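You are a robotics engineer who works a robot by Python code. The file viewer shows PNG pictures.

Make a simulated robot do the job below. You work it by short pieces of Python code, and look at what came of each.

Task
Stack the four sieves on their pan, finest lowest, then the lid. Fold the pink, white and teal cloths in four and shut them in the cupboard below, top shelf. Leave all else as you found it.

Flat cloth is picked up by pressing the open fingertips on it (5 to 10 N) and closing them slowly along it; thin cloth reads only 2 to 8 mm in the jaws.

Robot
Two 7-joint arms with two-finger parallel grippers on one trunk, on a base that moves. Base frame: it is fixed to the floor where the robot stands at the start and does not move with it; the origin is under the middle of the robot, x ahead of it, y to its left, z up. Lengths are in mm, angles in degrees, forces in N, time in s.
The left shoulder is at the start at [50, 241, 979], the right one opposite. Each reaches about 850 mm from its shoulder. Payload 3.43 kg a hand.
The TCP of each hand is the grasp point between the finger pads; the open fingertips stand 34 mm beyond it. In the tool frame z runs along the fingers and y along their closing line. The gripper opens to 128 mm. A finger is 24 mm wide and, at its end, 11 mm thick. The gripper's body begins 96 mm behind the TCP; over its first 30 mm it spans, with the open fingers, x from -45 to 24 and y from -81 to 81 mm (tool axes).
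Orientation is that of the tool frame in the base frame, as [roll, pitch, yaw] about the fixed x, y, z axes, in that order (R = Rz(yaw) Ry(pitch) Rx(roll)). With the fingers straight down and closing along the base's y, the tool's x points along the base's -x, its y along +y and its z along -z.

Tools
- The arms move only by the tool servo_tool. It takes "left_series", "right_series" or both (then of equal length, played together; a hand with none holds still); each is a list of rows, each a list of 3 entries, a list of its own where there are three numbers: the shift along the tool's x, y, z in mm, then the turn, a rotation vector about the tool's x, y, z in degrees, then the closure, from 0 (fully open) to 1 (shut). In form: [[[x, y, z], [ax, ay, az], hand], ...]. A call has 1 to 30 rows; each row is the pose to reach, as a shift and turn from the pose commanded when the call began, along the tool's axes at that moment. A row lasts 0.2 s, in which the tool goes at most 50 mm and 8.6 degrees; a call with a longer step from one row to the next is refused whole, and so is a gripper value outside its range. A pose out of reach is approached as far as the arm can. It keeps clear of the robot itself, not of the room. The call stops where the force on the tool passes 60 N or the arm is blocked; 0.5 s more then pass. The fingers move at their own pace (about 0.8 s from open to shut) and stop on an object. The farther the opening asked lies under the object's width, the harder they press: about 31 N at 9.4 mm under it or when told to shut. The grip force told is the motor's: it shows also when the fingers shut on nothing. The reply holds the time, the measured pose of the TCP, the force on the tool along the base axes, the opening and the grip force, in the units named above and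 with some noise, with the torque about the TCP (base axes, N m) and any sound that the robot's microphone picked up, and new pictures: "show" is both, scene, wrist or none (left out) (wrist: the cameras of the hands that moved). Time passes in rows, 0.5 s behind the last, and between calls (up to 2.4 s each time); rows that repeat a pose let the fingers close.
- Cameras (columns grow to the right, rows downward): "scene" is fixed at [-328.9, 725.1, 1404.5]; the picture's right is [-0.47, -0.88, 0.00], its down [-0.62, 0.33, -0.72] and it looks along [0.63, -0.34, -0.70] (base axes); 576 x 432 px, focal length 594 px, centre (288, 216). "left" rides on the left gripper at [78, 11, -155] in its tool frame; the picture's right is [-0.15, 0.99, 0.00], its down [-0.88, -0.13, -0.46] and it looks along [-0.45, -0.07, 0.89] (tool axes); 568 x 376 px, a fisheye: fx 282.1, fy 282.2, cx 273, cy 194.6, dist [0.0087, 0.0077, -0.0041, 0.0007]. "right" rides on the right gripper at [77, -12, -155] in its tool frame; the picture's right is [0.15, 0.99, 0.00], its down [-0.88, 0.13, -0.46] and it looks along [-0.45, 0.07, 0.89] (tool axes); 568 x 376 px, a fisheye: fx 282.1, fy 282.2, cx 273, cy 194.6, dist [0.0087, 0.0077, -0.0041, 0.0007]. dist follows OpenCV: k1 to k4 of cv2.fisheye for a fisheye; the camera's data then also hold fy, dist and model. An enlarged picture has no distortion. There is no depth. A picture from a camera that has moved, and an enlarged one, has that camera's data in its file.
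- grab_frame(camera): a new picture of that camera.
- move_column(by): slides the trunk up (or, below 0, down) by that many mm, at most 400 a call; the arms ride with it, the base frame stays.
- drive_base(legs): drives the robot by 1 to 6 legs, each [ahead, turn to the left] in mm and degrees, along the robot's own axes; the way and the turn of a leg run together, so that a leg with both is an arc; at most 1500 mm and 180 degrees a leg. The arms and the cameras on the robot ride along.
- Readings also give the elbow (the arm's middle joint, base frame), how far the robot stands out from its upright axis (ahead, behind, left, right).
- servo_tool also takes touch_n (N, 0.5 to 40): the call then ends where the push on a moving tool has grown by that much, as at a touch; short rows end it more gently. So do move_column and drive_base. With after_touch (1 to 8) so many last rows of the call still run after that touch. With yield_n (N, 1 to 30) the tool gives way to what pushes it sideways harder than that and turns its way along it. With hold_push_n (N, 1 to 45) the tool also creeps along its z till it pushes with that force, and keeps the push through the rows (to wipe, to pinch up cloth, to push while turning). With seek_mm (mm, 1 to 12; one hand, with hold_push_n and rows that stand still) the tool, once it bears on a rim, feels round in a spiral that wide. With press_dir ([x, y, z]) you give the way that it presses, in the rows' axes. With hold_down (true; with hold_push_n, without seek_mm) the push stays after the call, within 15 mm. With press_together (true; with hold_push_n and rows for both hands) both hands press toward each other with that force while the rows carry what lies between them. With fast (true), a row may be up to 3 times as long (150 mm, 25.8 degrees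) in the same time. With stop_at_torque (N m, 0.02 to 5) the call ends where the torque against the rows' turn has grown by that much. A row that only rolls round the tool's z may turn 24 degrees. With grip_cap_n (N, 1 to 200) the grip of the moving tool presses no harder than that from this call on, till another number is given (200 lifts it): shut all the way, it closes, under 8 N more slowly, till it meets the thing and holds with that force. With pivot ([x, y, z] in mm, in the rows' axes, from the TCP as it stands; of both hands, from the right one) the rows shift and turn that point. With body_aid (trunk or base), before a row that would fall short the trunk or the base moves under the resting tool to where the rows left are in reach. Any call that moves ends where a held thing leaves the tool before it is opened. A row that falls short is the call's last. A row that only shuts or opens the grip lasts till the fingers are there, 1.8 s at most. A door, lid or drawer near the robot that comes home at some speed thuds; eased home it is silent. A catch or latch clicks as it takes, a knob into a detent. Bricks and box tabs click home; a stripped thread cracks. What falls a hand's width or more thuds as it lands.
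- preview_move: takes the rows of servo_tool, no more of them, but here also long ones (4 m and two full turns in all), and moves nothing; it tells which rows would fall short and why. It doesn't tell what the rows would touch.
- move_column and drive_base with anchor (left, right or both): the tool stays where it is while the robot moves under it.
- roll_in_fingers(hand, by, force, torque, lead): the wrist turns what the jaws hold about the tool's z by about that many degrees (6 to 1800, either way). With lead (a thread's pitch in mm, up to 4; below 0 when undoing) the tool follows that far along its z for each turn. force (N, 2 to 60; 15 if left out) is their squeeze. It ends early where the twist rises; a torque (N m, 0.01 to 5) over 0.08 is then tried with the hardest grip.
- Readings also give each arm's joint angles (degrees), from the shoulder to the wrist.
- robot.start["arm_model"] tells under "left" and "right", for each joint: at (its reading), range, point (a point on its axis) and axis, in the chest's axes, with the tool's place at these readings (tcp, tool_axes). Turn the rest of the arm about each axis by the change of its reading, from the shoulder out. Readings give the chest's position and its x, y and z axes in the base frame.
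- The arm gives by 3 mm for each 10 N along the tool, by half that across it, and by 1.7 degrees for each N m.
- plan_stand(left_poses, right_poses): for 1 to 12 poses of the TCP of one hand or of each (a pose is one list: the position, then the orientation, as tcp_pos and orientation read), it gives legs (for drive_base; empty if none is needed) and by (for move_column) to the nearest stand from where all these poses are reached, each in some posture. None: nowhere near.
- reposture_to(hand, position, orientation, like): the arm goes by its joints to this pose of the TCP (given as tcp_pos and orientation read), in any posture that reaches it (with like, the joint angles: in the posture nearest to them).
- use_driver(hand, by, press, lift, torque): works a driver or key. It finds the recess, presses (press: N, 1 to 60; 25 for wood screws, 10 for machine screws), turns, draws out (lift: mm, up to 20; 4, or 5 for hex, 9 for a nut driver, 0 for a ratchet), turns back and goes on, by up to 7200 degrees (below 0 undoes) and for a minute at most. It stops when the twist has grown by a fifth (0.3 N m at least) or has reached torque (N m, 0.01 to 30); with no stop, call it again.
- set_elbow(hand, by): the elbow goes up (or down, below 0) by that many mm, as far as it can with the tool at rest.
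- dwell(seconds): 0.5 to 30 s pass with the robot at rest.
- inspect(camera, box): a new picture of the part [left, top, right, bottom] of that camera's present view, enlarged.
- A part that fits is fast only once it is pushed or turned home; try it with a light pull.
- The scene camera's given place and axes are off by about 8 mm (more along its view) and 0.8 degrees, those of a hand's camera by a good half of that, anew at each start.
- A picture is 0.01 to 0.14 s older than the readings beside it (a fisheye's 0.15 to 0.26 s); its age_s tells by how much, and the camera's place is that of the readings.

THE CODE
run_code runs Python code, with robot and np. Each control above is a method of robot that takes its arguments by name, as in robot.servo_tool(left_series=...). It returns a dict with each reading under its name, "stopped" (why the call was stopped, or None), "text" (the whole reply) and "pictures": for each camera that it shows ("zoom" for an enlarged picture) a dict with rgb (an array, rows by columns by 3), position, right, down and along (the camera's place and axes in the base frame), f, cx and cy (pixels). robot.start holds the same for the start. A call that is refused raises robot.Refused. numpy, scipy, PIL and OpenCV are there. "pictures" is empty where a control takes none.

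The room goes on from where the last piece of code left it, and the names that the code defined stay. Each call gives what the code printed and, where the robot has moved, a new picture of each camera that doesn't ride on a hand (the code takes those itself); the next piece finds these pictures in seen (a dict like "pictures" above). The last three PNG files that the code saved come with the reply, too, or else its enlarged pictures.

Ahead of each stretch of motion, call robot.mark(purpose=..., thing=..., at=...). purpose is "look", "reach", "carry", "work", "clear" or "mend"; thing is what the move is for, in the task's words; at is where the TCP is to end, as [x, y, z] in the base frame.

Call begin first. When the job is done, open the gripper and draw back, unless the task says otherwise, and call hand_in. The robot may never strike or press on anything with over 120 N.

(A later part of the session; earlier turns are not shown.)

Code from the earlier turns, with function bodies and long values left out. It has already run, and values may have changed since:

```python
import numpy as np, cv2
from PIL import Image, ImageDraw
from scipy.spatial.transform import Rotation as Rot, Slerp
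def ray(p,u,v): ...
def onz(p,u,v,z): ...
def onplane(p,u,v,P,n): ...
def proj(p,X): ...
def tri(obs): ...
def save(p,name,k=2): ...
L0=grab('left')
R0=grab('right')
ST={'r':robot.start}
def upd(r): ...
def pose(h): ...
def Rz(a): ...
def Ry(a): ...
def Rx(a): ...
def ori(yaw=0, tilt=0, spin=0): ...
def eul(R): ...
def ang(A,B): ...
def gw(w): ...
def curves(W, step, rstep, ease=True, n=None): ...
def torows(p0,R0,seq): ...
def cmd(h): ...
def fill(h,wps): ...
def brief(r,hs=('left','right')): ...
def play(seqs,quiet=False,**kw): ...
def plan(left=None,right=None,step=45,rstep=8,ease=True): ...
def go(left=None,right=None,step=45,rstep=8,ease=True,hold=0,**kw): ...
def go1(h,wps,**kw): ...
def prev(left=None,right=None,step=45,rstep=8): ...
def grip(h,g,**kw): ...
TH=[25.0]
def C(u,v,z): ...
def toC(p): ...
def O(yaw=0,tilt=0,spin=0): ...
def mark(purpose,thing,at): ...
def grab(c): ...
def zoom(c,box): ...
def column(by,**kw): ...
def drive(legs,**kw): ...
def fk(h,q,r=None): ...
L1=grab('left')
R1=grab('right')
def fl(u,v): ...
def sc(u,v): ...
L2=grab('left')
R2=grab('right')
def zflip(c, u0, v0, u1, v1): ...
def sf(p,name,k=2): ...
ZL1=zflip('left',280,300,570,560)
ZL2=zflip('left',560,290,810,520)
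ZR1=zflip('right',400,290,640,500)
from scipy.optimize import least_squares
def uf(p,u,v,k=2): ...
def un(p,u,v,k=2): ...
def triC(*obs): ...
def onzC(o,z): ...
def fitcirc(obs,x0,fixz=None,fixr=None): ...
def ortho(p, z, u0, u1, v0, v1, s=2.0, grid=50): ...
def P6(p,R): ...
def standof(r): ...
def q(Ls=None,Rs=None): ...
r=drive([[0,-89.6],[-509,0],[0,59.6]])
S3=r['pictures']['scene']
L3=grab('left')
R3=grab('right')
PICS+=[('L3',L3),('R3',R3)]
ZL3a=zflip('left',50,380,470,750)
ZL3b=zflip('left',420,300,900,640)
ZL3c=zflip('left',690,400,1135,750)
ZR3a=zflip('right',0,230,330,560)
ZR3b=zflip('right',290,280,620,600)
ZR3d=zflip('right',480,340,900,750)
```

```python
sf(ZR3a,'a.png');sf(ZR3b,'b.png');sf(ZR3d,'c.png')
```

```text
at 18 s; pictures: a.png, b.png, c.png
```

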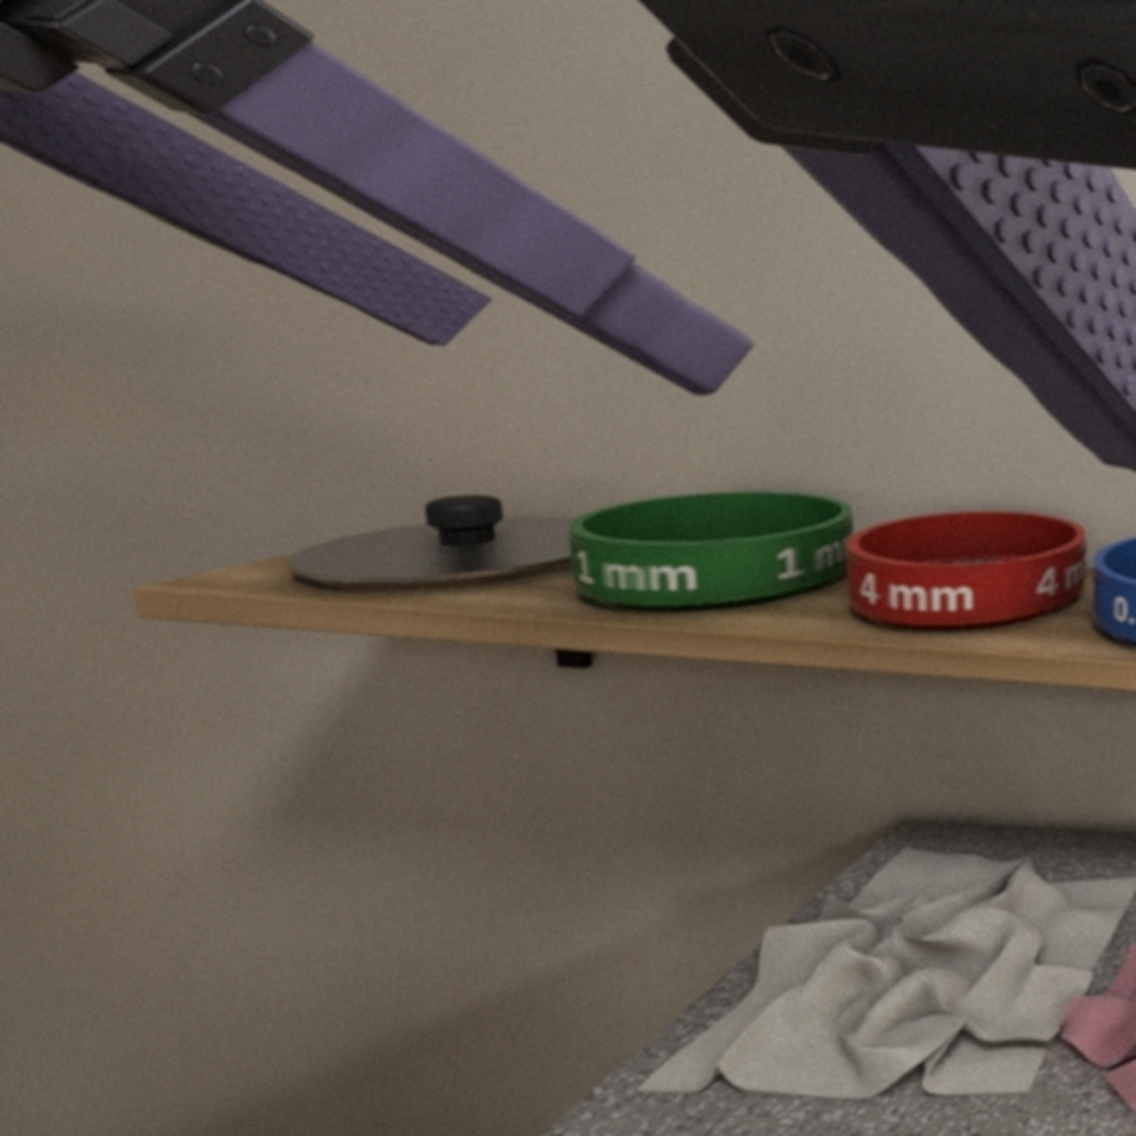

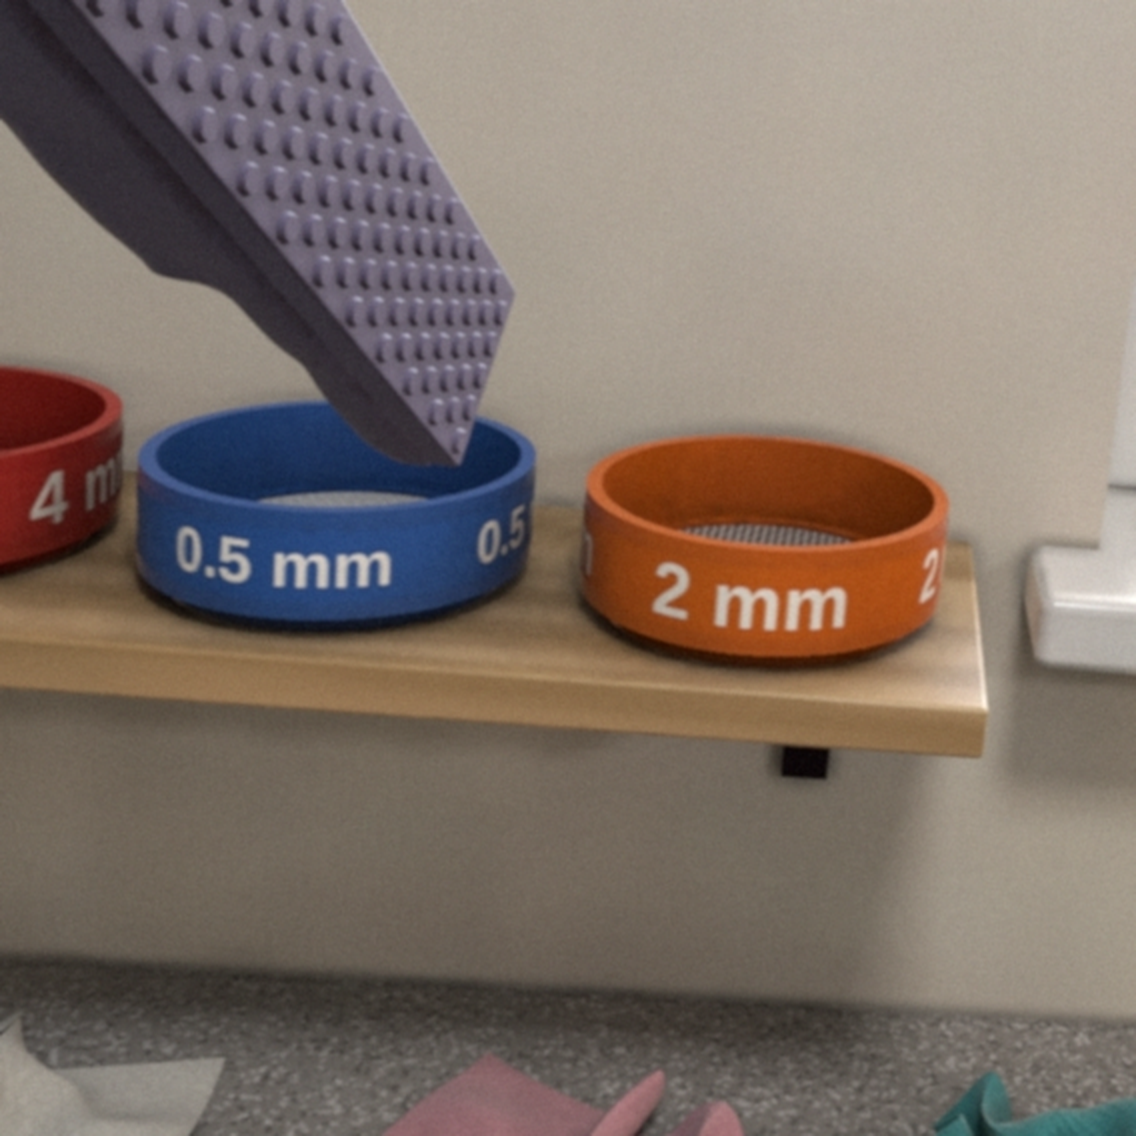

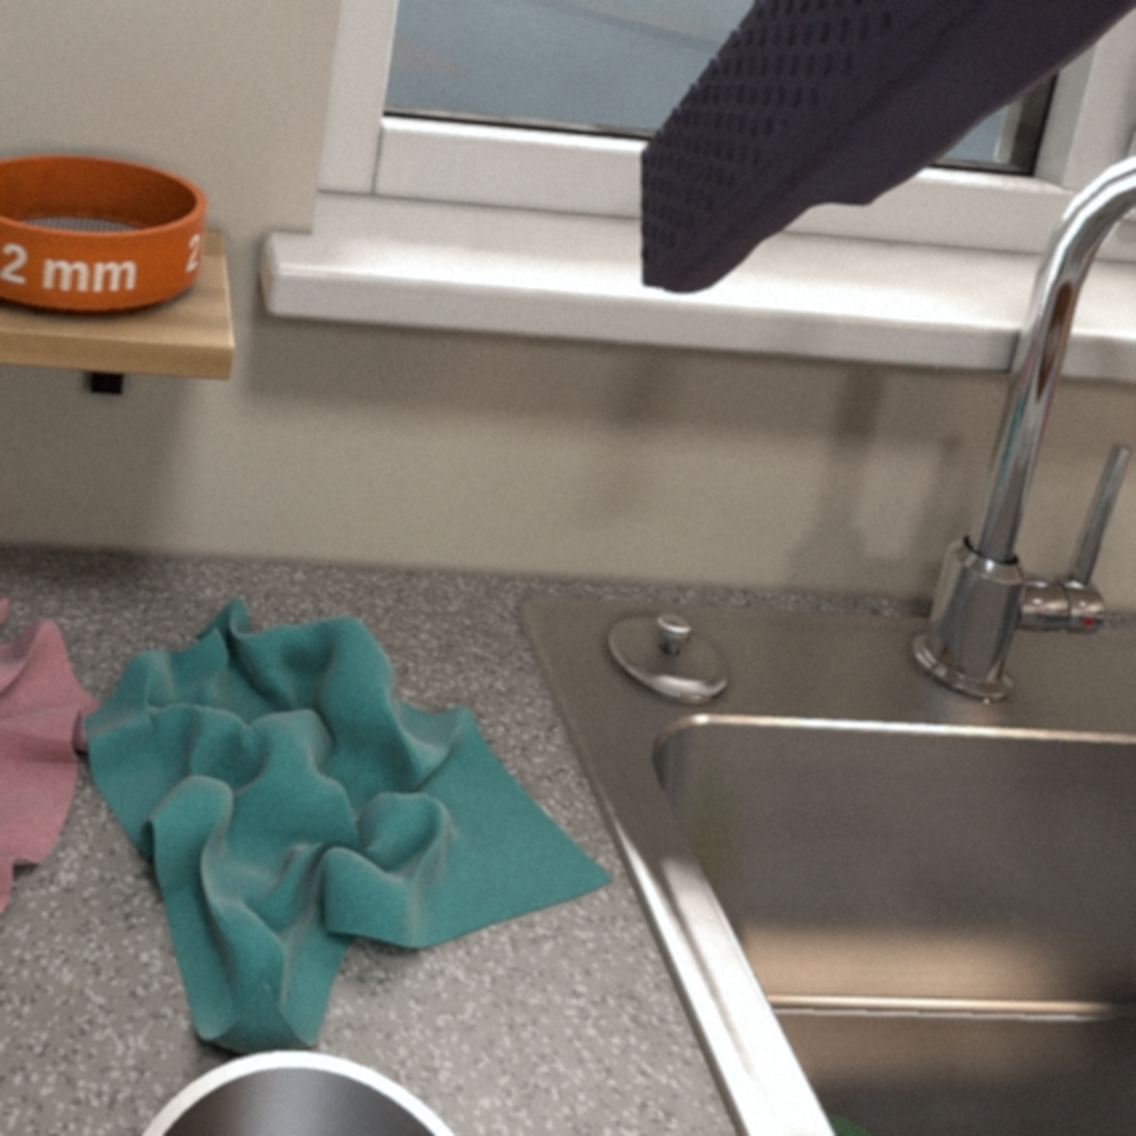

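```python
np.set_printoptions(precision=2,suppress=True)
def camR(p):
    A=np.array([p['right'],p['down'],p['along']],float).T
    U,_,V=np.linalg.svd(A);return U@V
MOUNT={}
for h in ('left','right'):
    s=robot.start;Rt=Rot.from_euler('xyz',s[h+'_orientation'],degrees=True).as_matrix();pt=np.array(s[h+'_tcp_pos'])
    p=s['pictures'][h];MOUNT[h]=(Rt.T@(np.array(p['position'])-pt),Rt.T@camR(p));print(h,MOUNT[h][0])
def toolof(p,h):
    Rt=camR(p)@MOUNT[h][1].T;return np.array(p['position'])-Rt@MOUNT[h][0],Rt
for nm in 'L0 L1 L2 ZL1 ZL2'.split(): globals()[nm].update(h='left',st=0)
for nm in 'R0 R1 R2 ZR1'.split(): globals()[nm].update(h='right',st=0)
for nm in 'L3 ZL3a ZL3b ZL3c'.split(): globals()[nm].update(h='left',st=1)
for nm in 'R3 ZR3a ZR3b ZR3c ZR3d'.split(): globals()[nm].update(h='right',st=1)
PT={
'A':[uf(ZL2,1075,640),uf(ZR1,866,797),uf(ZL3b,1045,512),uf(ZR3b,987,713),uf(ZL3c,287,66),uf(ZR3d,235,349)],
'B':[uf(ZL2,1076,693),uf(ZR1,860,856),uf(ZL3b,1046,545),uf(ZR3b,981,757),uf(ZR3d,229,379)],
'C':[uf(ZL3a,274,543),uf(ZR3a,136,592),uf(L2,271,463),uf(R2,247,348)],
'D':[uf(ZL3a,290,571),uf(ZR3a,139,617)],
'E':[uf(ZL3b,468,1009),uf(ZR3b,224,1058),uf(ZR1,254,1101)],
'F':[uf(ZL3b,622,915),uf(ZR3b,490,1054),uf(ZL3c,81,267)],
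'G':[uf(ZL3c,474,232),uf(ZR3d,612,878),uf(L2,947,574),uf(R2,686,670),uf(L1,786,212),uf(R1,501,231)],
'H':[uf(ZL3c,389,490),uf(L2,727,659),uf(R2,418,616),uf(L1,565,281)],
'I':[uf(ZL3a,1084,680),uf(ZR3a,640,1089),uf(L2,464,629),uf(R2,305,510)],
'J':[uf(ZL3a,1022,390),uf(ZR3a,905,849),uf(ZL1,885,954)],
'K':[uf(ZL3a,1043,497),uf(ZR3a,766,928),uf(ZL1,796,1056)],
'L':[uf(ZL3c,139,480),uf(ZR3a,1030,1091)],
'M':[uf(ZL2,811,805),uf(ZR1,900,941),uf(ZR3b,826,778),uf(ZR3d,122,393)],
'N':[uf(ZR1,1076,675),uf(ZR3b,972,546)],
'corner':[uf(R2,96,586),uf(L1,233,543),uf(R1,5,382)],
'knob':[uf(L1,625,563),uf(R1,223,497)],
'knob2':[uf(L1,955,520),uf(R1,627,623),uf(R0,1135-411,751-450)],
'seam':[uf(L0,1135-532,751-300),uf(R0,1135-880,751-180),uf(L1,643,650)],
}
FG=[(uf(ZL1,625,612),'left',(1,1)),(uf(ZL1,624,412),'left',(-1,1)),(uf(ZL2,946,547),'left',(1,-1)),(uf(ZL2,868,310),'left',(-1,-1)),(uf(ZL3b,766,381),'left',(1,-1)),(uf(ZL3b,728,271),'left',(-1,-1)),
(uf(ZR3b,460,465),'right',(1,1)),(uf(ZR3b,516,293),'right',(-1,1)),(uf(ZR3d,644,283),'right',(1,-1)),(uf(ZR3d,641,153),'right',(-1,-1)),
(uf(ZR3a,491,298),'other',(-1,1)),(uf(ZR3a,442,345),'other',(1,1))]
CAL={'left':np.zeros(6),'right':np.zeros(6)}
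def fix(p,cal=None,st=None):
    c=(cal or CAL)[p['h']];R=camR(p);P=np.array(p['position'])+R@c[:3];R=R@Rot.from_rotvec(np.radians(c[3:])).as_matrix()
    if st is not None and p['st']==0:
        Q=Rz(st[2]);P=Q@P+[st[0],st[1],0];R=Q@R
    q=dict(p);q.update(position=P,right=R[:,0],down=R[:,1],along=R[:,2]);return q
def angres(p,u,v,X):
    o,d=ray(p,u,v);e=X-o;e/=np.linalg.norm(e);c=np.cross(d,e)
    a=np.cross(d,p['down']);a/=np.linalg.norm(a);b=np.cross(d,a)
    return np.degrees([c@a,c@b])
def BA(PT,FG):
    names=list(PT);X0=np.array([tri(PT[n])[0] for n in names])
    def res(x):
        cal={'left':x[:6],'right':x[6:12]};st=x[12:15];fg=x[15:18];X=x[18:].reshape(-1,3);out=[];c={}
        def F(p):
            if id(p) not in c:c[id(p)]=fix(p,cal,st)
            return c[id(p)]
        for n,Xi in zip(names,X):
            for p,u,v in PT[n]: out+=list(angres(F(p),u,v,Xi)/(0.2 if p.get('model')=='fisheye' else 0.1))
        for (p,u,v),h,(sx,sy) in FG:
            t,R=toolof(L3,'left') if h=='other' else toolof(p,h)
            Xi=t+R@[sx*(12+fg[0]),sy*(64+fg[1]),34+fg[2]]
            out+=list(angres(fix(p,cal),u,v,Xi)/0.12)
        out+=list(x[:3]/4)+list(x[3:6]/.5)+list(x[6:9]/4)+list(x[9:12]/.5)+list(st/[3,3,.3])+list(fg/[1,1,1])
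        return np.array(out)
    s=least_squares(res,np.r_[np.zeros(18),X0.ravel()],loss='soft_l1')
    cov=np.linalg.inv(s.jac.T@s.jac)
    print('rms',np.sqrt(np.mean(s.fun**2)),'\nL',s.x[:6],'\nR',s.x[6:12],'\nst',s.x[12:15],'fg',s.x[15:18],'\nsd',np.sqrt(np.diag(cov))[:18])
    i=0
    for n,Xi in zip(names,s.x[18:].reshape(-1,3)):
        k=len(PT[n]);print(n,toC(Xi),np.linalg.norm(s.fun[i:i+2*k].reshape(-1,2),axis=1));i+=2*k
    print(np.linalg.norm(s.fun[i:i+2*len(FG)].reshape(-1,2),axis=1))
    return s.x
xb=BA(PT,FG)
```

```text
left [  77.55   11.36 -156.24]
right [  77.28  -11.73 -155.7 ]
rms 0.6298366977756095 
L [ 2.72 -0.96  0.63  0.48  0.4   0.23] 
R [ 0.32  2.73  6.19 -0.04 -0.44  0.26] 
st [-2.45 -1.53  0.03] fg [-0.52  1.29 -0.54] 
sd [0.78 0.77 1.6  0.16 0.19 0.11 0.62 0.75 1.67 0.16 0.14 0.09 2.06 2.29 0.14 0.18 0.52 1.11]
A [ 953.52  133.95 1126.89] [0.67 1.79 0.47 1.11 0.84 1.37]
B [ 952.87  134.42 1111.07] [0.7  0.77 0.29 0.55 0.43]
C [ 966.94  902.69 1123.18] [0.16 0.15 1.35 0.07]
D [ 962.63  898.8  1110.37] [0.23 0.42]
E [1057.76  408.88  909.66] [0.36 1.04 0.64]
F [1069.47  308.51  906.37] [1.23 0.14 2.  ]
G [886.62 -62.67 907.15] [0.34 0.26 0.4  0.82 0.17 0.57]
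H [793.24 259.   908.06] [0.33 0.85 1.02 1.09]
I [873.12 589.11 908.99] [0.15 0.29 0.95 0.84]
J [1079.73  586.38  908.23] [0.29 1.27 1.23]
K [957.9  589.35 937.56] [0.25 0.53 0.18]
L [879.71 398.51 906.57] [0.2  0.24]
M [1108.27  182.83 1017.93] [0.18 1.68 0.59 0.28]
N [1107.36  132.09 1127.11] [0.97 0.75]
corner [500.24 620.73 897.49] [0.35 0.2  0.14]
knob [504.32 238.34 745.15] [0.54 0.7 ]
knob2 [ 503.1  -293.94  598.1 ] [0.4  0.81 0.35]
seam [520.46 196.24 193.27] [0.42 3.89 1.95]
[0.75 0.06 0.35 0.17 0.69 0.46 0.24 0.51 0.29 0.41 0.2  0.53]
at 18 s; pictures: none, as the robot has not moved
```

```python
CAL['left']=xb[:6].copy();CAL['right']=xb[6:12].copy()
STN=[1]
def wrap(p,h):
    p=dict(p);p.update(h=h,st=STN[0]);q=fix(p);q['raw']=p;return q
def G(c): return wrap(grab(c),c)
def Z(c,u0,v0,u1,v1): return wrap(zflip(c,u0,v0,u1,v1),c)
def ZB(c,box): return wrap(zoom(c,box),c)
a,b,c_=fix(ZL3a),fix(ZL3b),fix(ZL3c);ra,rb,rd=fix(ZR3a),fix(ZR3b),fix(ZR3d)
def U(p,pts): return [uf(p,*x) for x in pts]
print('blue',fitcirc(U(b,[(386,520),(420,480),(480,455),(560,448),(640,458),(684,497),(660,535),(600,558),(520,567),(440,560)])+U(rb,[(139,456),(180,422),(260,403),(320,400),(500,423),(536,452),(500,485),(420,504),(320,509),(220,501),(160,480)]),[1020,350,1175,66]))
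print('orange',fitcirc(U(b,[(657,427),(700,396),(790,383),(870,390),(925,408),(939,432),(900,460),(800,471),(700,461)])+U(rb,[(586,486),(620,452),(700,436),(780,435),(870,448),(930,476),(948,505),(900,536),(800,549),(700,541),(620,521)]),[1020,200,1175,66]))
print('red',fitcirc(U(b,[(39,635),(80,578),(160,541),(260,526),(340,538),(371,572),(330,634),(250,669),(150,683),(70,674)])+U(ra,[(848,543),(900,519),(1000,512),(1060,517),(1085,532),(1040,555),(940,565),(870,559)]),[1020,500,1175,66]))
print('green',fitcirc(U(a,[(759,230),(800,182),(860,154),(920,142),(963,155),(940,195),(880,230),(800,250)])+U(ra,[(570,524),(640,501),(740,492),(820,495),(852,507),(790,531),(700,541),(610,540)]),[1020,650,1175,66]))
print('lid',fitcirc(U(a,[(444,403),(480,352),(540,308),(650,254),(700,244),(741,260),(700,319),(620,375),(540,409),(470,424)])+U(ra,[(290,564),(340,539),(410,526),(540,518),(540,566),(450,578),(350,583)]),[1020,800,1135,66]))
print('lid knob top',fitcirc(U(a,[(565,293),(590,269),(620,259),(634,267),(612,287),(580,299)])+U(ra,[(426,506),(460,496),(490,497),(502,504),(470,512),(440,513)]),[1020,800,1160,15]))
l2,r2,l1=fix(L2,st=xb[12:15]),fix(R2,st=xb[12:15]),fix(L1,st=xb[12:15])
print('pan',fitcirc(U(c_,[(531,372),(560,344),(640,354),(740,395),(820,453),(866,522),(830,553),(740,540),(640,490),(560,425)])+U(rd,[(145,1133),(200,1080),(290,1051),(380,1074),(450,1133)])+U(l2,[(823,665),(845,632),(885,622),(925,635),(945,665),(925,694),(885,704),(843,694)]),[720,95,950,66]))
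```

```text
blue (array([1028.43,  361.49, 1172.51,   64.01]), 0.83)
orange (array([1026.88,  213.55, 1172.15,   64.05]), 0.74)
red (array([1033.42,  508.04, 1172.25,   64.44]), 0.65)
green (array([1033.19,  659.28, 1172.43,   64.01]), 0.57)
lid (array([1039.11,  811.27, 1135.89,   65.85]), 0.64)
lid knob top (array([1036.82,  808.32, 1164.33,   16.79]), 0.87)
pan (array([714.15, 103.26, 946.75,  63.67]), 0.7)
at 18 s; pictures: none, as the robot has not moved
```

```python
np.set_printoptions(precision=1,suppress=True)
SV={'blue':(1028.4,361.5),'green':(1033.2,659.3),'orange':(1026.9,213.5),'red':(1033.4,508.0)}
RIM=1172.3
def pinch(c,zrim,rad,tilt,depth=27,rw=61.6):
    R=O(rad-90,tilt); t=np.radians(tilt)
    er=np.array([np.cos(np.radians(rad)),np.sin(np.radians(rad)),0]);et=np.array([er[1],-er[0],0])
    span0=12*np.cos(t);span1=-12*np.cos(t)-depth*np.tan(t)
    tip=np.array([c[0],c[1],zrim])-er*(rw-0.7)-et*(span0+span1)/2-np.array([0,0,depth-12*np.sin(t)])
    return C(*tip)-34*R[:,2],R
pg,Rg=pinch(SV['blue'],RIM,15,20);print(toC(pg))
Lw=[(pg+[0,0,62],Rg,gw(44))];Rw=[(C(480,-50,1100),O(32,45),0)]
Lw2=[(C(870,440,1300),O(-50,34),gw(80))]+Lw;Rw2=[(C(520,40,1240),O(10,48),0)]+Rw
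prev(left=Lw2,right=Rw2)
for n,rad,t in (('green',0,0),('green',15,15),('orange',30,35),('red',15,15)):
    p,R=pinch(SV[n],RIM,rad,t);print(n,rad,t);prev(left=[(p+[0,0,60],R),(p,R)])
```

```text
[ 967.8  352.2 1181.4]
10 rows: right hand would fall short: row 5, 6, 7, 8, 9, 10 (row 5: joint 7 at its end (1 is at the shoulder); short by 23.0 mm and 3.0 degrees; another posture of the arm reaches the last pose; with body_aid the robot looks for a place from which the rows are in reach)
green 0 0
14 rows: every row is in reach
green 15 15
12 rows: every row is in reach
orange 30 35
13 rows: every row is in reach
red 15 15
11 rows: every row is in reach
at 18 s; pictures: scene
```

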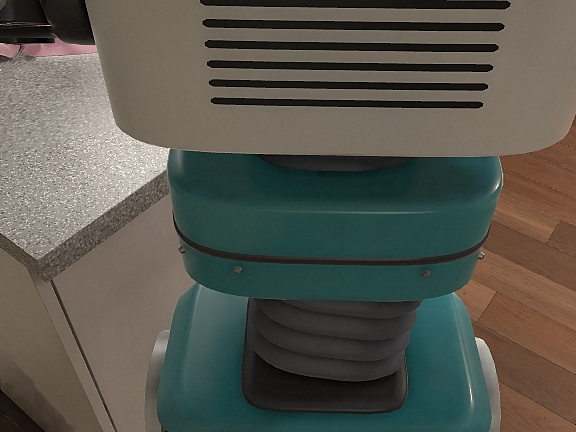

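```python
def ik(h,p,R,q0,wreg=0.02,r=None):
    rng=np.array(robot.start['arm_model'][h]['range'])
    def res(q):
        P,T=fk(h,q,r);return np.r_[P[7]-p,3*np.degrees(Rot.from_matrix(T.T@R).as_rotvec()),wreg*(q-q0)]
    s=least_squares(res,np.clip(q0,rng[:,0]+3.1,rng[:,1]-3.1),bounds=(rng[:,0]+3,rng[:,1]-3))
    return s.x,np.linalg.norm(s.fun[:6])
qr=np.array(ST['r']['right_joint angles']);print(qr,toC(fk('right',qr)[0][7]))
pr,Rr=C(480,-50,1110),O(32,45)
for q0 in ([70,20,-80,60,80,-80,45],[60,30,-50,70,60,-70,20]):
    qq,e=ik('right',pr,Rr,np.array(q0,float));print(qq,e,toC(fk('right',qq)[0][3]))
for s in np.linspace(0,1,9):
    P,T=fk('right',qr+(qq-qr)*s);print(round(s,2),toC(P[7]),toC(T[:,2]),toC(P[3]))
```

```text
[ 113.4    5.5  -70.2   87.5 -102.    73.  -135.9] [ 613.6  171.2 1330.2]
[ 74.8  28.7 -51.6  69.7 100.8 -84.6 -49.5] 0.019368191606282562 [  88.9  -11.1 1167.8]
[ 68.9  23.4 -38.   69.7  89.9 -92.3 -48.8] 0.017230029645187314 [ 109.7    0.1 1139.6]
0.0 [ 613.6  171.2 1330.2] [ 0.8 -0.1 -0.6] [ 195.6   53.3 1358.4]
0.12 [ 620.4  251.  1368.4] [ 0.8  0.4 -0.4] [ 191.2   37.7 1331.5]
0.25 [ 613.7  255.5 1466.7] [0.8 0.6 0. ] [ 184.9   24.7 1303.7]
0.38 [ 607.7  160.2 1552.1] [0.8 0.4 0.5] [ 176.9   14.1 1275.3]
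0.5 [ 605.6    5.5 1554.8] [ 0.8 -0.1  0.6] [ 166.9    6.2 1246.9]
0.62 [ 601.1 -129.8 1457.4] [ 0.9 -0.4  0.3] [ 155.2    0.9 1218.7]
0.75 [ 583.9 -181.2 1305.1] [ 0.8 -0.5 -0.2] [ 141.6   -1.8 1191.1]
0.88 [ 545.4 -139.3 1172.1] [ 0.8 -0.1 -0.6] [ 126.4   -2.  1164.7]
1.0 [ 480.  -50. 1110.] [ 0.6  0.4 -0.7] [ 109.7    0.1 1139.6]
at 18 s; pictures: none, as the robot has not moved
```

```python
Lw2=[(C(850,455,1305),O(-45,38),gw(90)),(pg+[0,0,62],Rg,gw(44))]
Rw2=[(C(540,60,1240),O(5,58,-70),0),(C(500,-30,1070),O(32,72,-180),0)]
r=prev(left=Lw2,right=Rw2)
if 'every row' in r['text']:
    mark('reach','0.5 mm sieve',Lw2[-1][0])
    r=go(left=Lw2,right=Rw2)
    L4=G('left');R4=G('right');sf(L4,'l.png');save(R4,'r.png')
```

```text
22 rows: every row is in reach
  left uvz [ 967.8  352.2 1243.7] ori [-179.8, 20.1, 130.1] F [0.8, 0.2, 1.1] w 48.0 gf 0.0 q [-37, 131, 29, 43, 135, -87, -38] elb [ 701.  585. 1387.]
  right uvz [ 500.1  -30.3 1070. ] ori [179.7, -72.2, 57.3] F [-3.2, -0.3, -0.4] w 128.0 gf 0.1 q [60, 33, -53, 70, -54, 64, -71] elb [  53.    4. 1108.]
  > left joints allow a turn about the tool's z of: [130.0, -220.0]
  > right joints allow a turn about the tool's z of: [290.0, -100.0]
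at 23 s; pictures: scene, l.png, r.png
```

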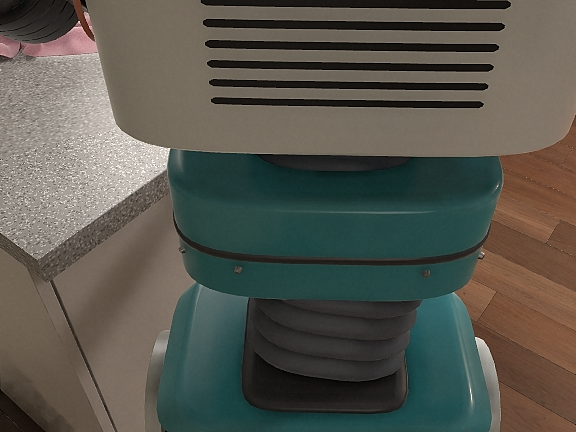

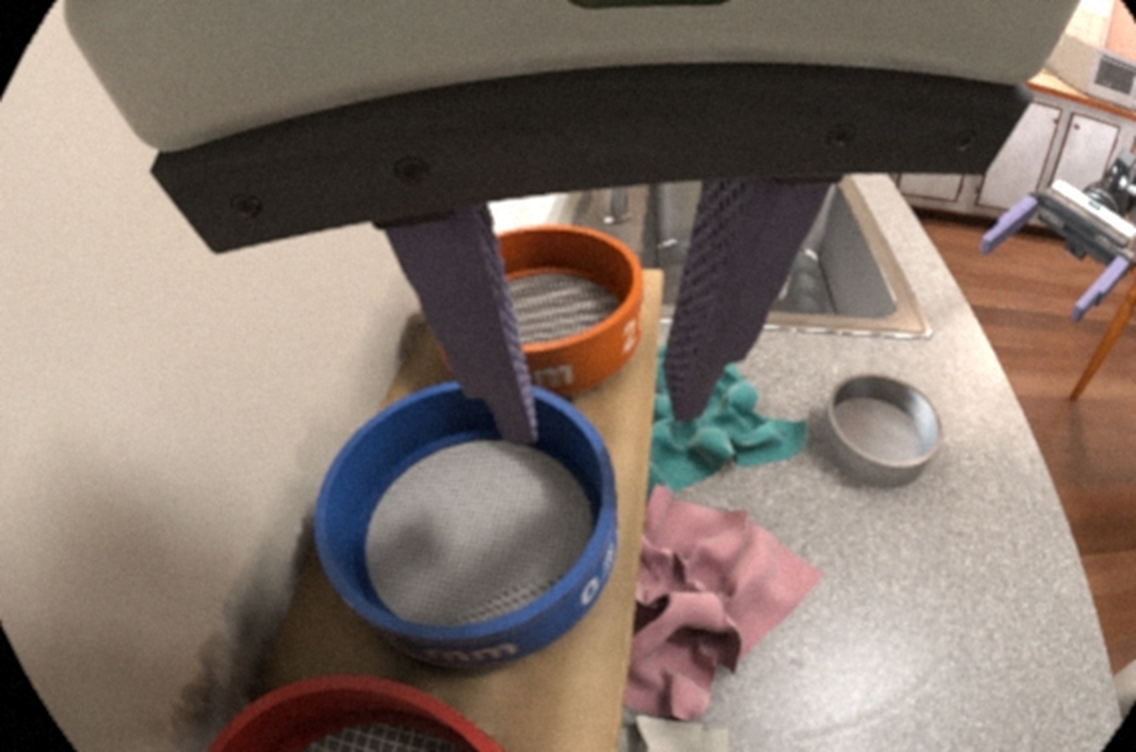

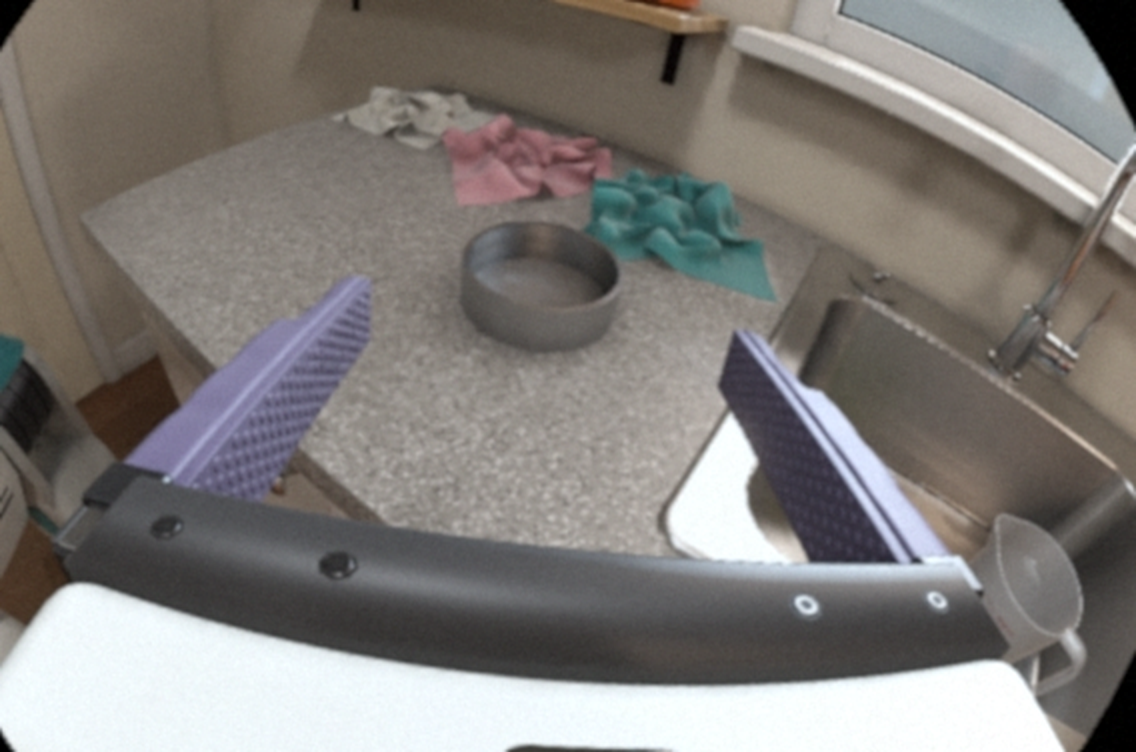

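```python
def circ3(c,n=360,nrm=None):
    t=np.linspace(0,2*np.pi,n,endpoint=False)
    P=np.stack([c[3]*np.cos(t),c[3]*np.sin(t),0*t],1)
    if len(c)>4: P=P@Rot.from_rotvec(np.radians([c[4],c[5],0])).as_matrix().T
    return (P+np.array(c[:3]))@Rz(TH[0]).T
def over(p,circles=(),pts=(),name='a.png',flip=False,k=2):
    I=Image.fromarray(p['rgb']).resize((p['rgb'].shape[1]*k,p['rgb'].shape[0]*k),Image.LANCZOS);d=ImageDraw.Draw(I)
    for c in circles:
        for x,y in (proj(p,circ3(c,90))+.5)*k-.5: d.ellipse([x-1,y-1,x+1,y+1],fill=(255,255,0))
    for X in pts:
        x,y=(proj(p,C(*X))+.5)*k-.5;d.ellipse([x-4,y-4,x+4,y+4],outline=(0,255,0))
    if flip: I=I.rotate(180)
    I.save(name)
def zat(h,X,rad,p=None):
    # enlarged picture around counter-frame point X, about rad mm each way
    p=p or G(h);q=proj(p,C(*X));d=np.linalg.norm(C(*X)-p['position']);w=max(24,p['f']*np.arctan(rad/d))
    return ZB(h,[max(0,q[0]-w),max(0,q[1]-w),min(568,q[0]+w),min(376,q[1]+w)])
Z4a=zat('left',(1028,361,1165),85,L4);over(Z4a,[(1028.4,361.5,1172.3,64)],flip=True)
Z4b=Z('left',640,300,960,620);over(Z4b,[(714.1,103.3,946.7,64)],[(793.2,259,908)],'b.png',flip=True)
Z4c=ZB('right',[215,65,395,185]);over(Z4c,[(714.1,103.3,946.7,64)],[(793.2,259,908),(886.6,-62.7,907.2)],'c.png')
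```

```text
at 23 s; pictures: a.png, b.png, c.png
```

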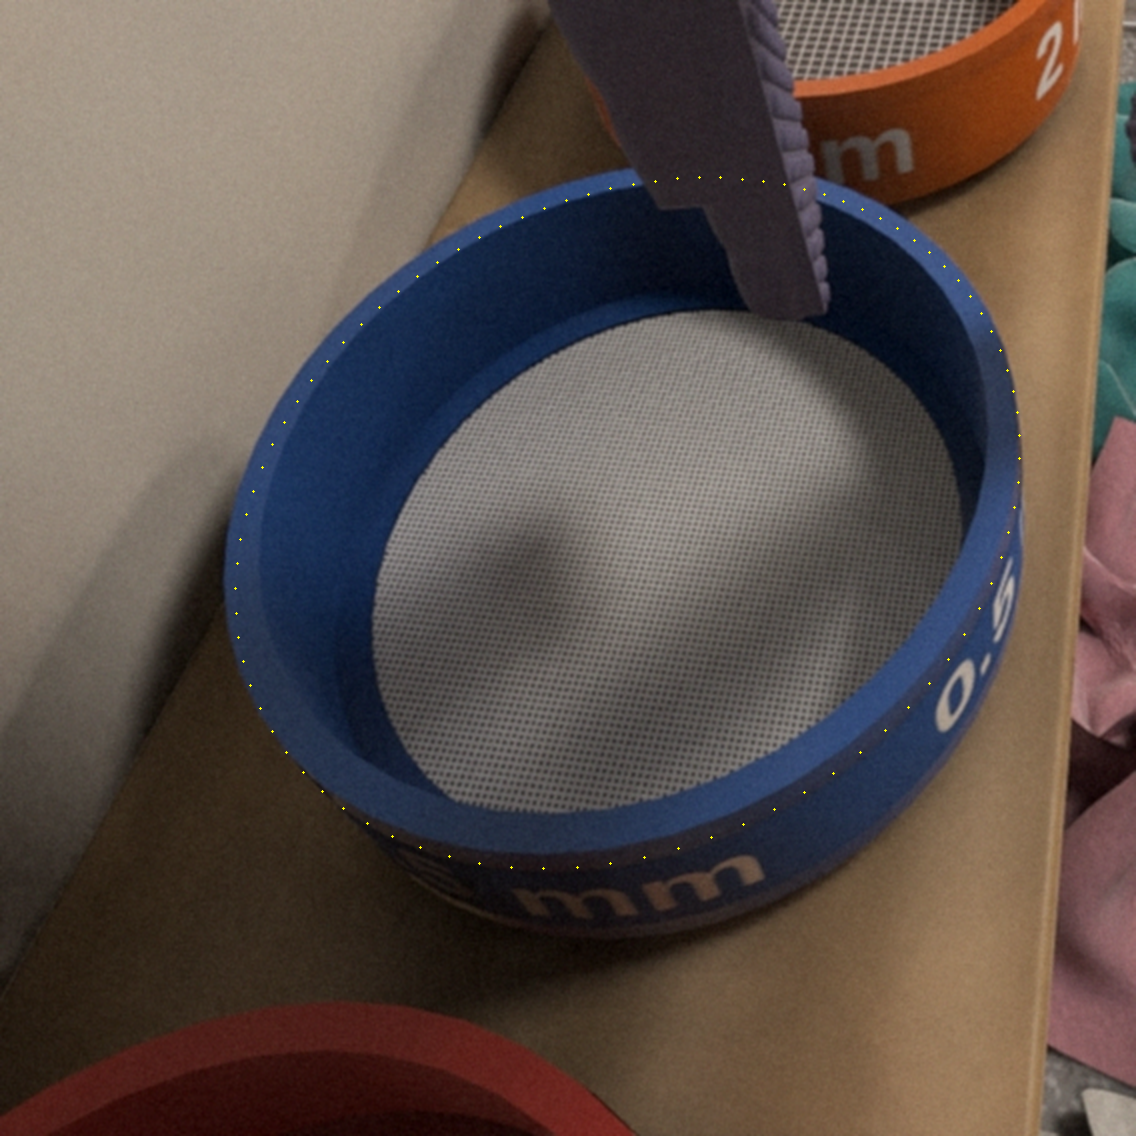

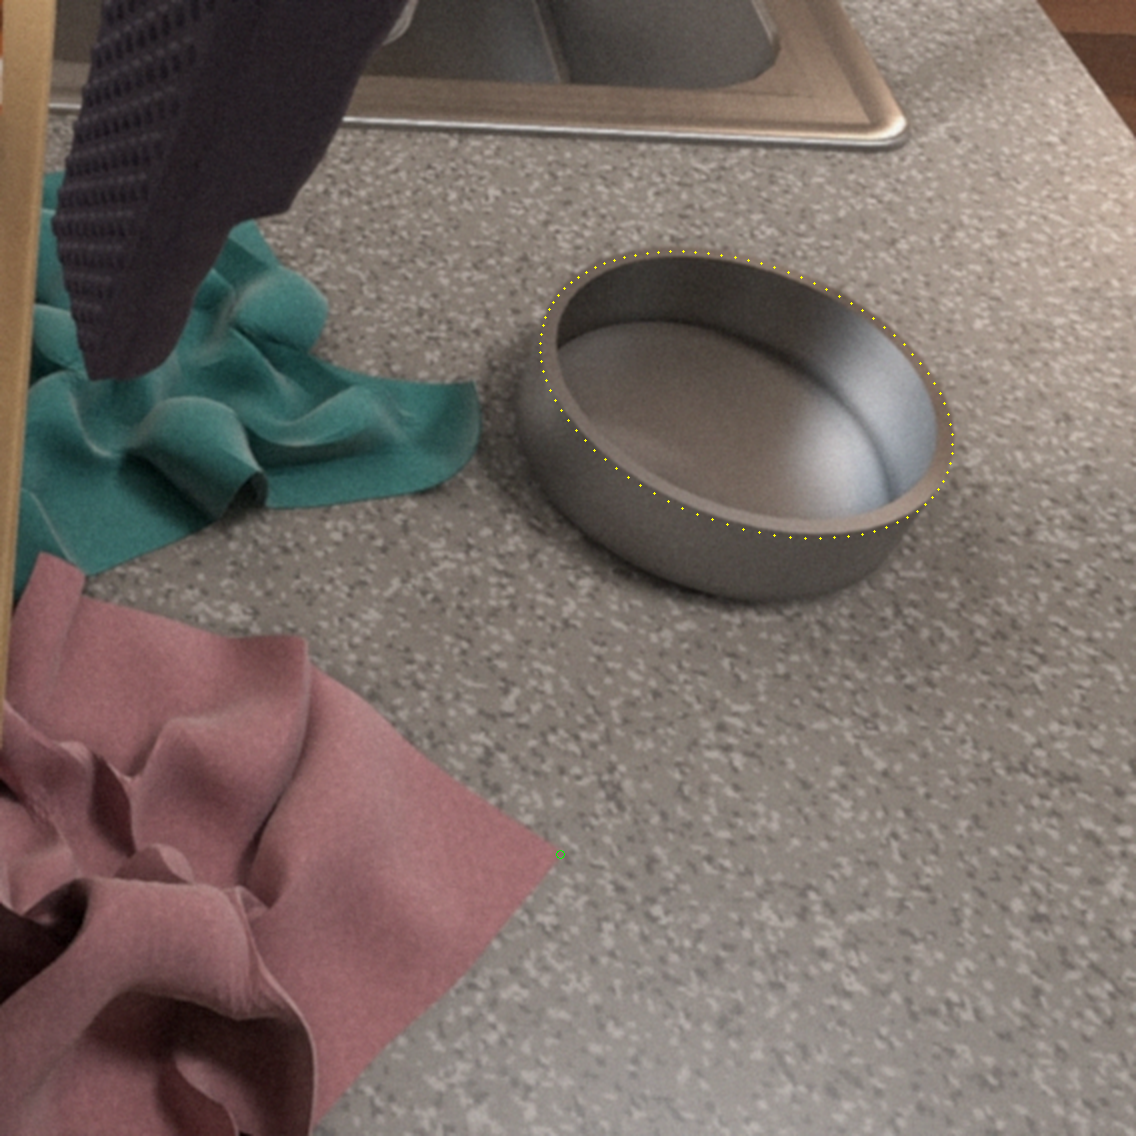

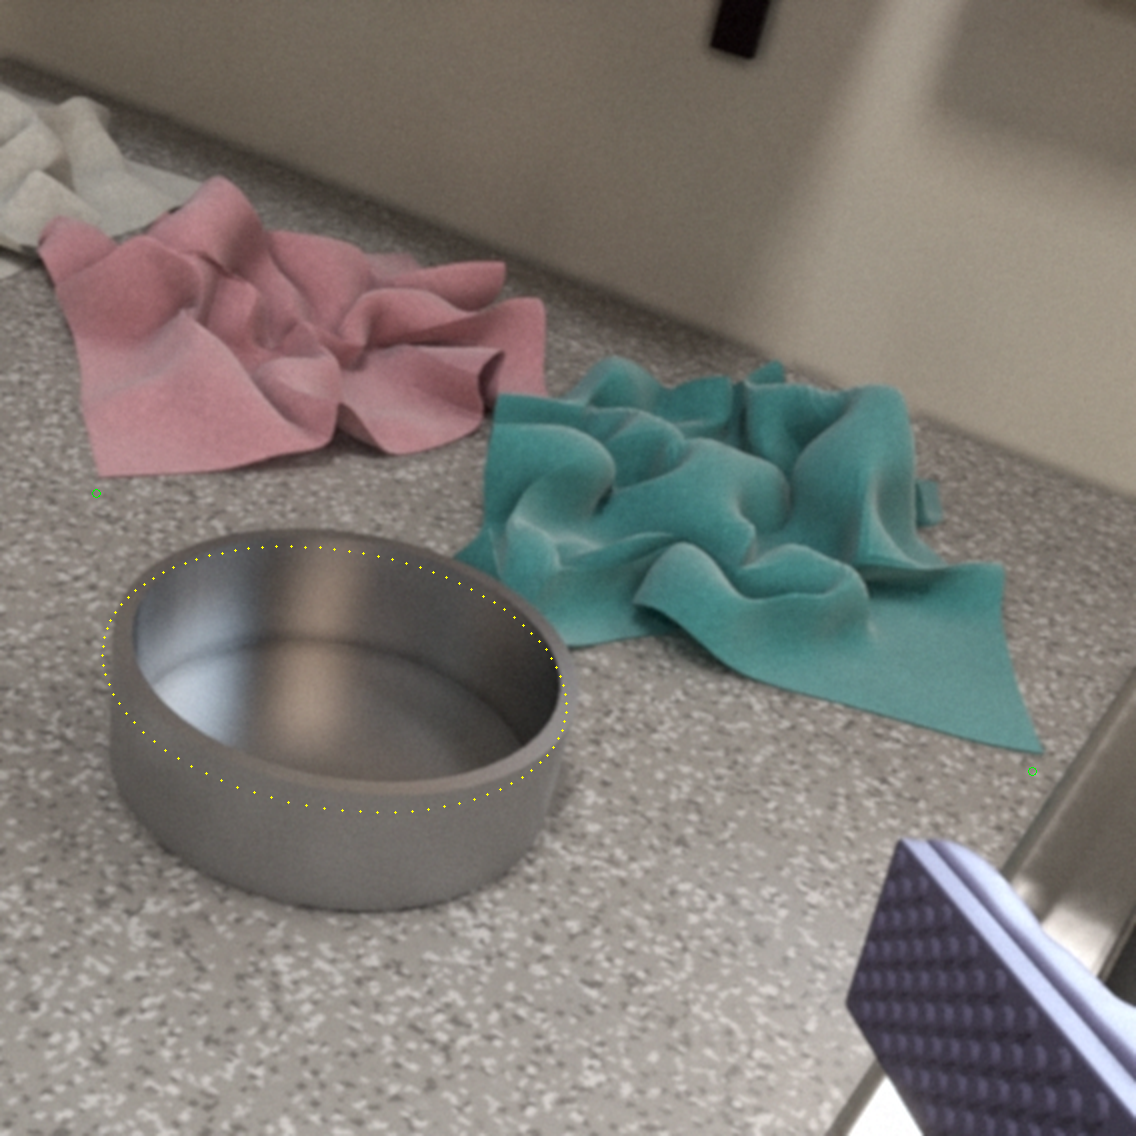

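```python
np.set_printoptions(precision=2,suppress=True)
a4,b4,c4=Z4a['raw'],Z4b['raw'],Z4c['raw']
PT['H']+=[uf(b4,561,852),un(c4,100,475)]
PT['G']+=[un(c4,1043,752)]
PT['M']+=[un(c4,753,58)]
PT['A']+=[uf(L4['raw'],663,270)]
PT['corner']+=[un(R4['raw'],82,217)]
PT['I']+=[un(R4['raw'],330,118)]
def N_(p,pts): return [un(p,*x) for x in pts]
CI={
'blue':(U(ZL3b,[(386,520),(420,480),(480,455),(560,448),(640,458),(684,497),(660,535),(600,558),(520,567),(440,560)])+U(ZR3b,[(139,456),(180,422),(260,403),(320,400),(500,423),(536,452),(500,485),(420,504),(320,509),(220,501),(160,480)])
 +U(a4,[(224,570),(250,452),(320,345),(430,248),(530,196),(630,169),(830,182),(930,238),(1000,335),(1021,440),(950,642),(850,745),(750,808),(650,843),(550,853),(450,843)])
 +U(ZL2,[(53,516),(100,474),(200,447),(310,438),(410,446),(458,470),(330,536),(220,549)]),[1028,361,1172]),
'pan':(U(ZL3c,[(531,372),(560,344),(640,354),(740,395),(820,453),(866,522),(830,553),(740,540),(640,490),(560,425)])+U(ZR3d,[(145,1133),(200,1080),(290,1051),(380,1074),(450,1133)])
 +U(b4,[(541,340),(580,272),(680,247),(800,274),(900,335),(953,430),(910,512),(820,534),(720,516),(620,469)])
 +N_(c4,[(110,635),(160,560),(290,527),(420,547),(520,596),(573,680),(520,765),(380,795),(250,774),(150,714)]),[714,103,947]),
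}
def cres(p,u,v,c,r):
    o,d=ray(p,u,v);o=toC(o);d=toC(d);X=o+d*(c[2]-o[2])/d[2];e=X[:2]-c[:2];n=np.linalg.norm(e);e=np.r_[e/n,0]
    t=np.cross([0,0,1],e);m=np.cross(t,d);m/=np.linalg.norm(m)
    return np.degrees((n-r)*abs(e@m)/np.linalg.norm(X-o))
def BA(PT,FG,CI):
    names=list(PT);X0=np.array([tri(PT[n])[0] for n in names]);cn=list(CI);nc=len(cn)
    def res(x):
        cal={'left':x[:6],'right':x[6:12]};st=x[12:15];fg=x[15:18];rr=x[18];Cc=x[19:19+3*nc].reshape(-1,3);X=x[19+3*nc:].reshape(-1,3);out=[];c={}
        def F(p):
            if id(p) not in c:c[id(p)]=fix(p,cal,st)
            return c[id(p)]
        for n,Xi in zip(names,X):
            for p,u,v in PT[n]: out+=list(angres(F(p),u,v,Xi)/(0.2 if p.get('model')=='fisheye' else 0.1))
        for (p,u,v),h,(sx,sy) in FG:
            t,R=toolof(L3,'left') if h=='other' else toolof(p,h)
            Xi=t+R@[sx*(12+fg[0]),sy*(64+fg[1]),34+fg[2]]
            out+=list(angres(fix(p,cal),u,v,Xi)/0.15)
        for n,ci in zip(cn,Cc):
            for p,u,v in CI[n][0]: out.append(cres(F(p),u,v,ci,rr)/0.2)
        out+=list(x[:3]/4)+list(x[3:6]/.5)+list(x[6:9]/4)+list(x[9:12]/.5)+list(st/[3,3,.3])+list(fg/[1,1,1])
        return np.array(out)
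    s=least_squares(res,np.r_[CAL['left'],CAL['right'],np.zeros(6),64,np.array([CI[n][1] for n in cn]).ravel(),X0.ravel()],loss='soft_l1',max_nfev=25)
    cov=np.linalg.inv(s.jac.T@s.jac)
    print('rms',np.sqrt(np.mean(s.fun**2)),'\nL',s.x[:6],'\nR',s.x[6:12],'\nst',s.x[12:15],'fg',s.x[15:18],'r',s.x[18],'\nsd',np.sqrt(np.diag(cov))[:19])
    i=0
    for n,Xi in zip(names,s.x[19+3*nc:].reshape(-1,3)):
        k=len(PT[n]);print(n,toC(Xi),np.linalg.norm(s.fun[i:i+2*k].reshape(-1,2),axis=1));i+=2*k
    print(np.linalg.norm(s.fun[i:i+2*len(FG)].reshape(-1,2),axis=1));i+=2*len(FG)
    for j,n in enumerate(cn):
        k=len(CI[n][0]);print(n,s.x[19+3*j:22+3*j],s.fun[i:i+k]);i+=k
    return s.x
xb=BA(PT,FG,CI)
CAL['left']=xb[:6].copy();CAL['right']=xb[6:12].copy()
```

```text
rms 0.6010076818685459 
L [ 3.26 -1.9   1.63  0.21  0.26  0.04] 
R [ 0.43  1.89  6.45 -0.37 -0.48  0.13] 
st [-2.63 -1.46  0.05] fg [-0.56  0.9  -1.01] r 64.12069506717987 
sd [0.59 0.64 1.28 0.08 0.13 0.09 0.49 0.7  1.44 0.08 0.08 0.08 1.9  1.96 0.13 0.2  0.4  1.15 0.34]
A [ 952.1   133.86 1130.32] [0.86 2.1  0.94 1.17 1.18 1.49 0.96]
B [ 952.14  134.17 1114.3 ] [0.98 1.22 0.4  0.62 0.5 ]
C [ 962.99  895.3  1125.78] [0.18 0.09 1.25 0.53]
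D [ 959.74  892.34 1112.44] [0.18 0.32]
E [1056.47  406.97  914.16] [0.26 1.22 1.35]
F [1068.59  306.83  910.8 ] [0.91 0.29 2.31]
G [886.29 -62.4  912.62] [0.58 0.09 0.54 0.81 0.27 1.06 0.68]
H [793.33 258.24 912.03] [0.64 1.02 0.91 1.71 0.25 0.02]
I [873.38 586.38 911.84] [0.14 0.4  0.9  1.1  0.57]
J [1078.51  583.19  911.94] [0.12 1.14 1.26]
K [957.79 586.57 940.31] [0.12 0.51 0.42]
L [880.4  396.57 909.15] [0.08 0.1 ]
M [1107.89  181.9  1021.87] [0.18 2.39 0.65 0.15 0.54]
N [1105.3   131.95 1131.47] [1.31 0.95]
corner [499.3  614.51 902.7 ] [0.75 0.81 0.81 1.25]
knob [505.8  236.8  746.86] [0.51 0.67]
knob2 [ 505.61 -295.14  596.26] [0.9  0.26 0.32]
seam [521.71 194.05 193.69] [0.6  3.92 1.57]
[0.06 0.57 0.12 0.25 0.54 0.14 0.19 0.37 0.71 0.46 0.24 0.29]
blue [1028.21  360.12 1174.84] [ 0.48 -0.71  0.29  0.03  0.21 -0.29  0.86  0.95  0.82  1.16  0.05 -0.1   0.05 -0.19 -0.35 -0.38 -0.3  -0.23 -0.23  0.14 -0.01  0.23  0.51  0.04  0.13  0.29
  0.22  0.24  0.15 -0.09  0.13 -0.   -0.08  0.22  0.2  -0.32 -0.34  0.07  0.42  0.5   0.26  0.04  0.06  0.06 -0.02]
pan [714.38 102.37 950.61] [ 0.24 -0.2  -0.53  0.08 -0.24 -0.53 -0.58  0.22  0.09  0.12 -0.08 -0.28 -0.11 -0.22 -0.68 -0.33 -0.03  0.24  0.08  0.32  0.   -0.21 -0.25 -0.54  0.01 -0.47
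 -0.25  0.21  0.11  0.26 -0.32 -0.34 -0.11  0.33 -0.18]
at 23 s; pictures: none, as the robot has not moved
```

```python
np.set_printoptions(precision=1,suppress=True)
RIM=1174.8;PAN=np.array([714.4,102.4]);PANZ=950.6
SV={'blue':(1028.2,360.1),'green':(1032,656),'orange':(1026.5,212.5),'red':(1033,506)}
pg,Rg=pinch(SV['blue'],RIM,15,20)
mark('reach','0.5 mm sieve',pg)
go(left=[(pg,Rg,gw(30))],step=22)
r=grip('left',1.0)
L5=G('left');Z5=zat('left',(1028,361,1165),80,L5);over(Z5,[(*SV['blue'],RIM,64.1)],flip=True)
```

```text
left uvz [ 967.6  350.6 1183.9] ori [-179.8, 20.0, 130.2] F [0.8, 1.1, 1.1] w 30.1 gf 0.0 q [-36, 125, 28, 54, 132, -78, -35] elb [ 709.  607. 1369.]
  > left joints allow a turn about the tool's z of: [140.0, -220.0]
  left uvz [ 967.7  350.3 1183.9] ori [-179.9, 20.0, 130.1] F [0.6, 0.5, 1.2] w 5.6 gf 31.0 q [-36, 125, 28, 54, 132, -78, -35] elb [ 708.  608. 1369.]
  > left joints allow a turn about the tool's z of: [140.0, -220.0]
at 25 s; pictures: scene, a.png
```

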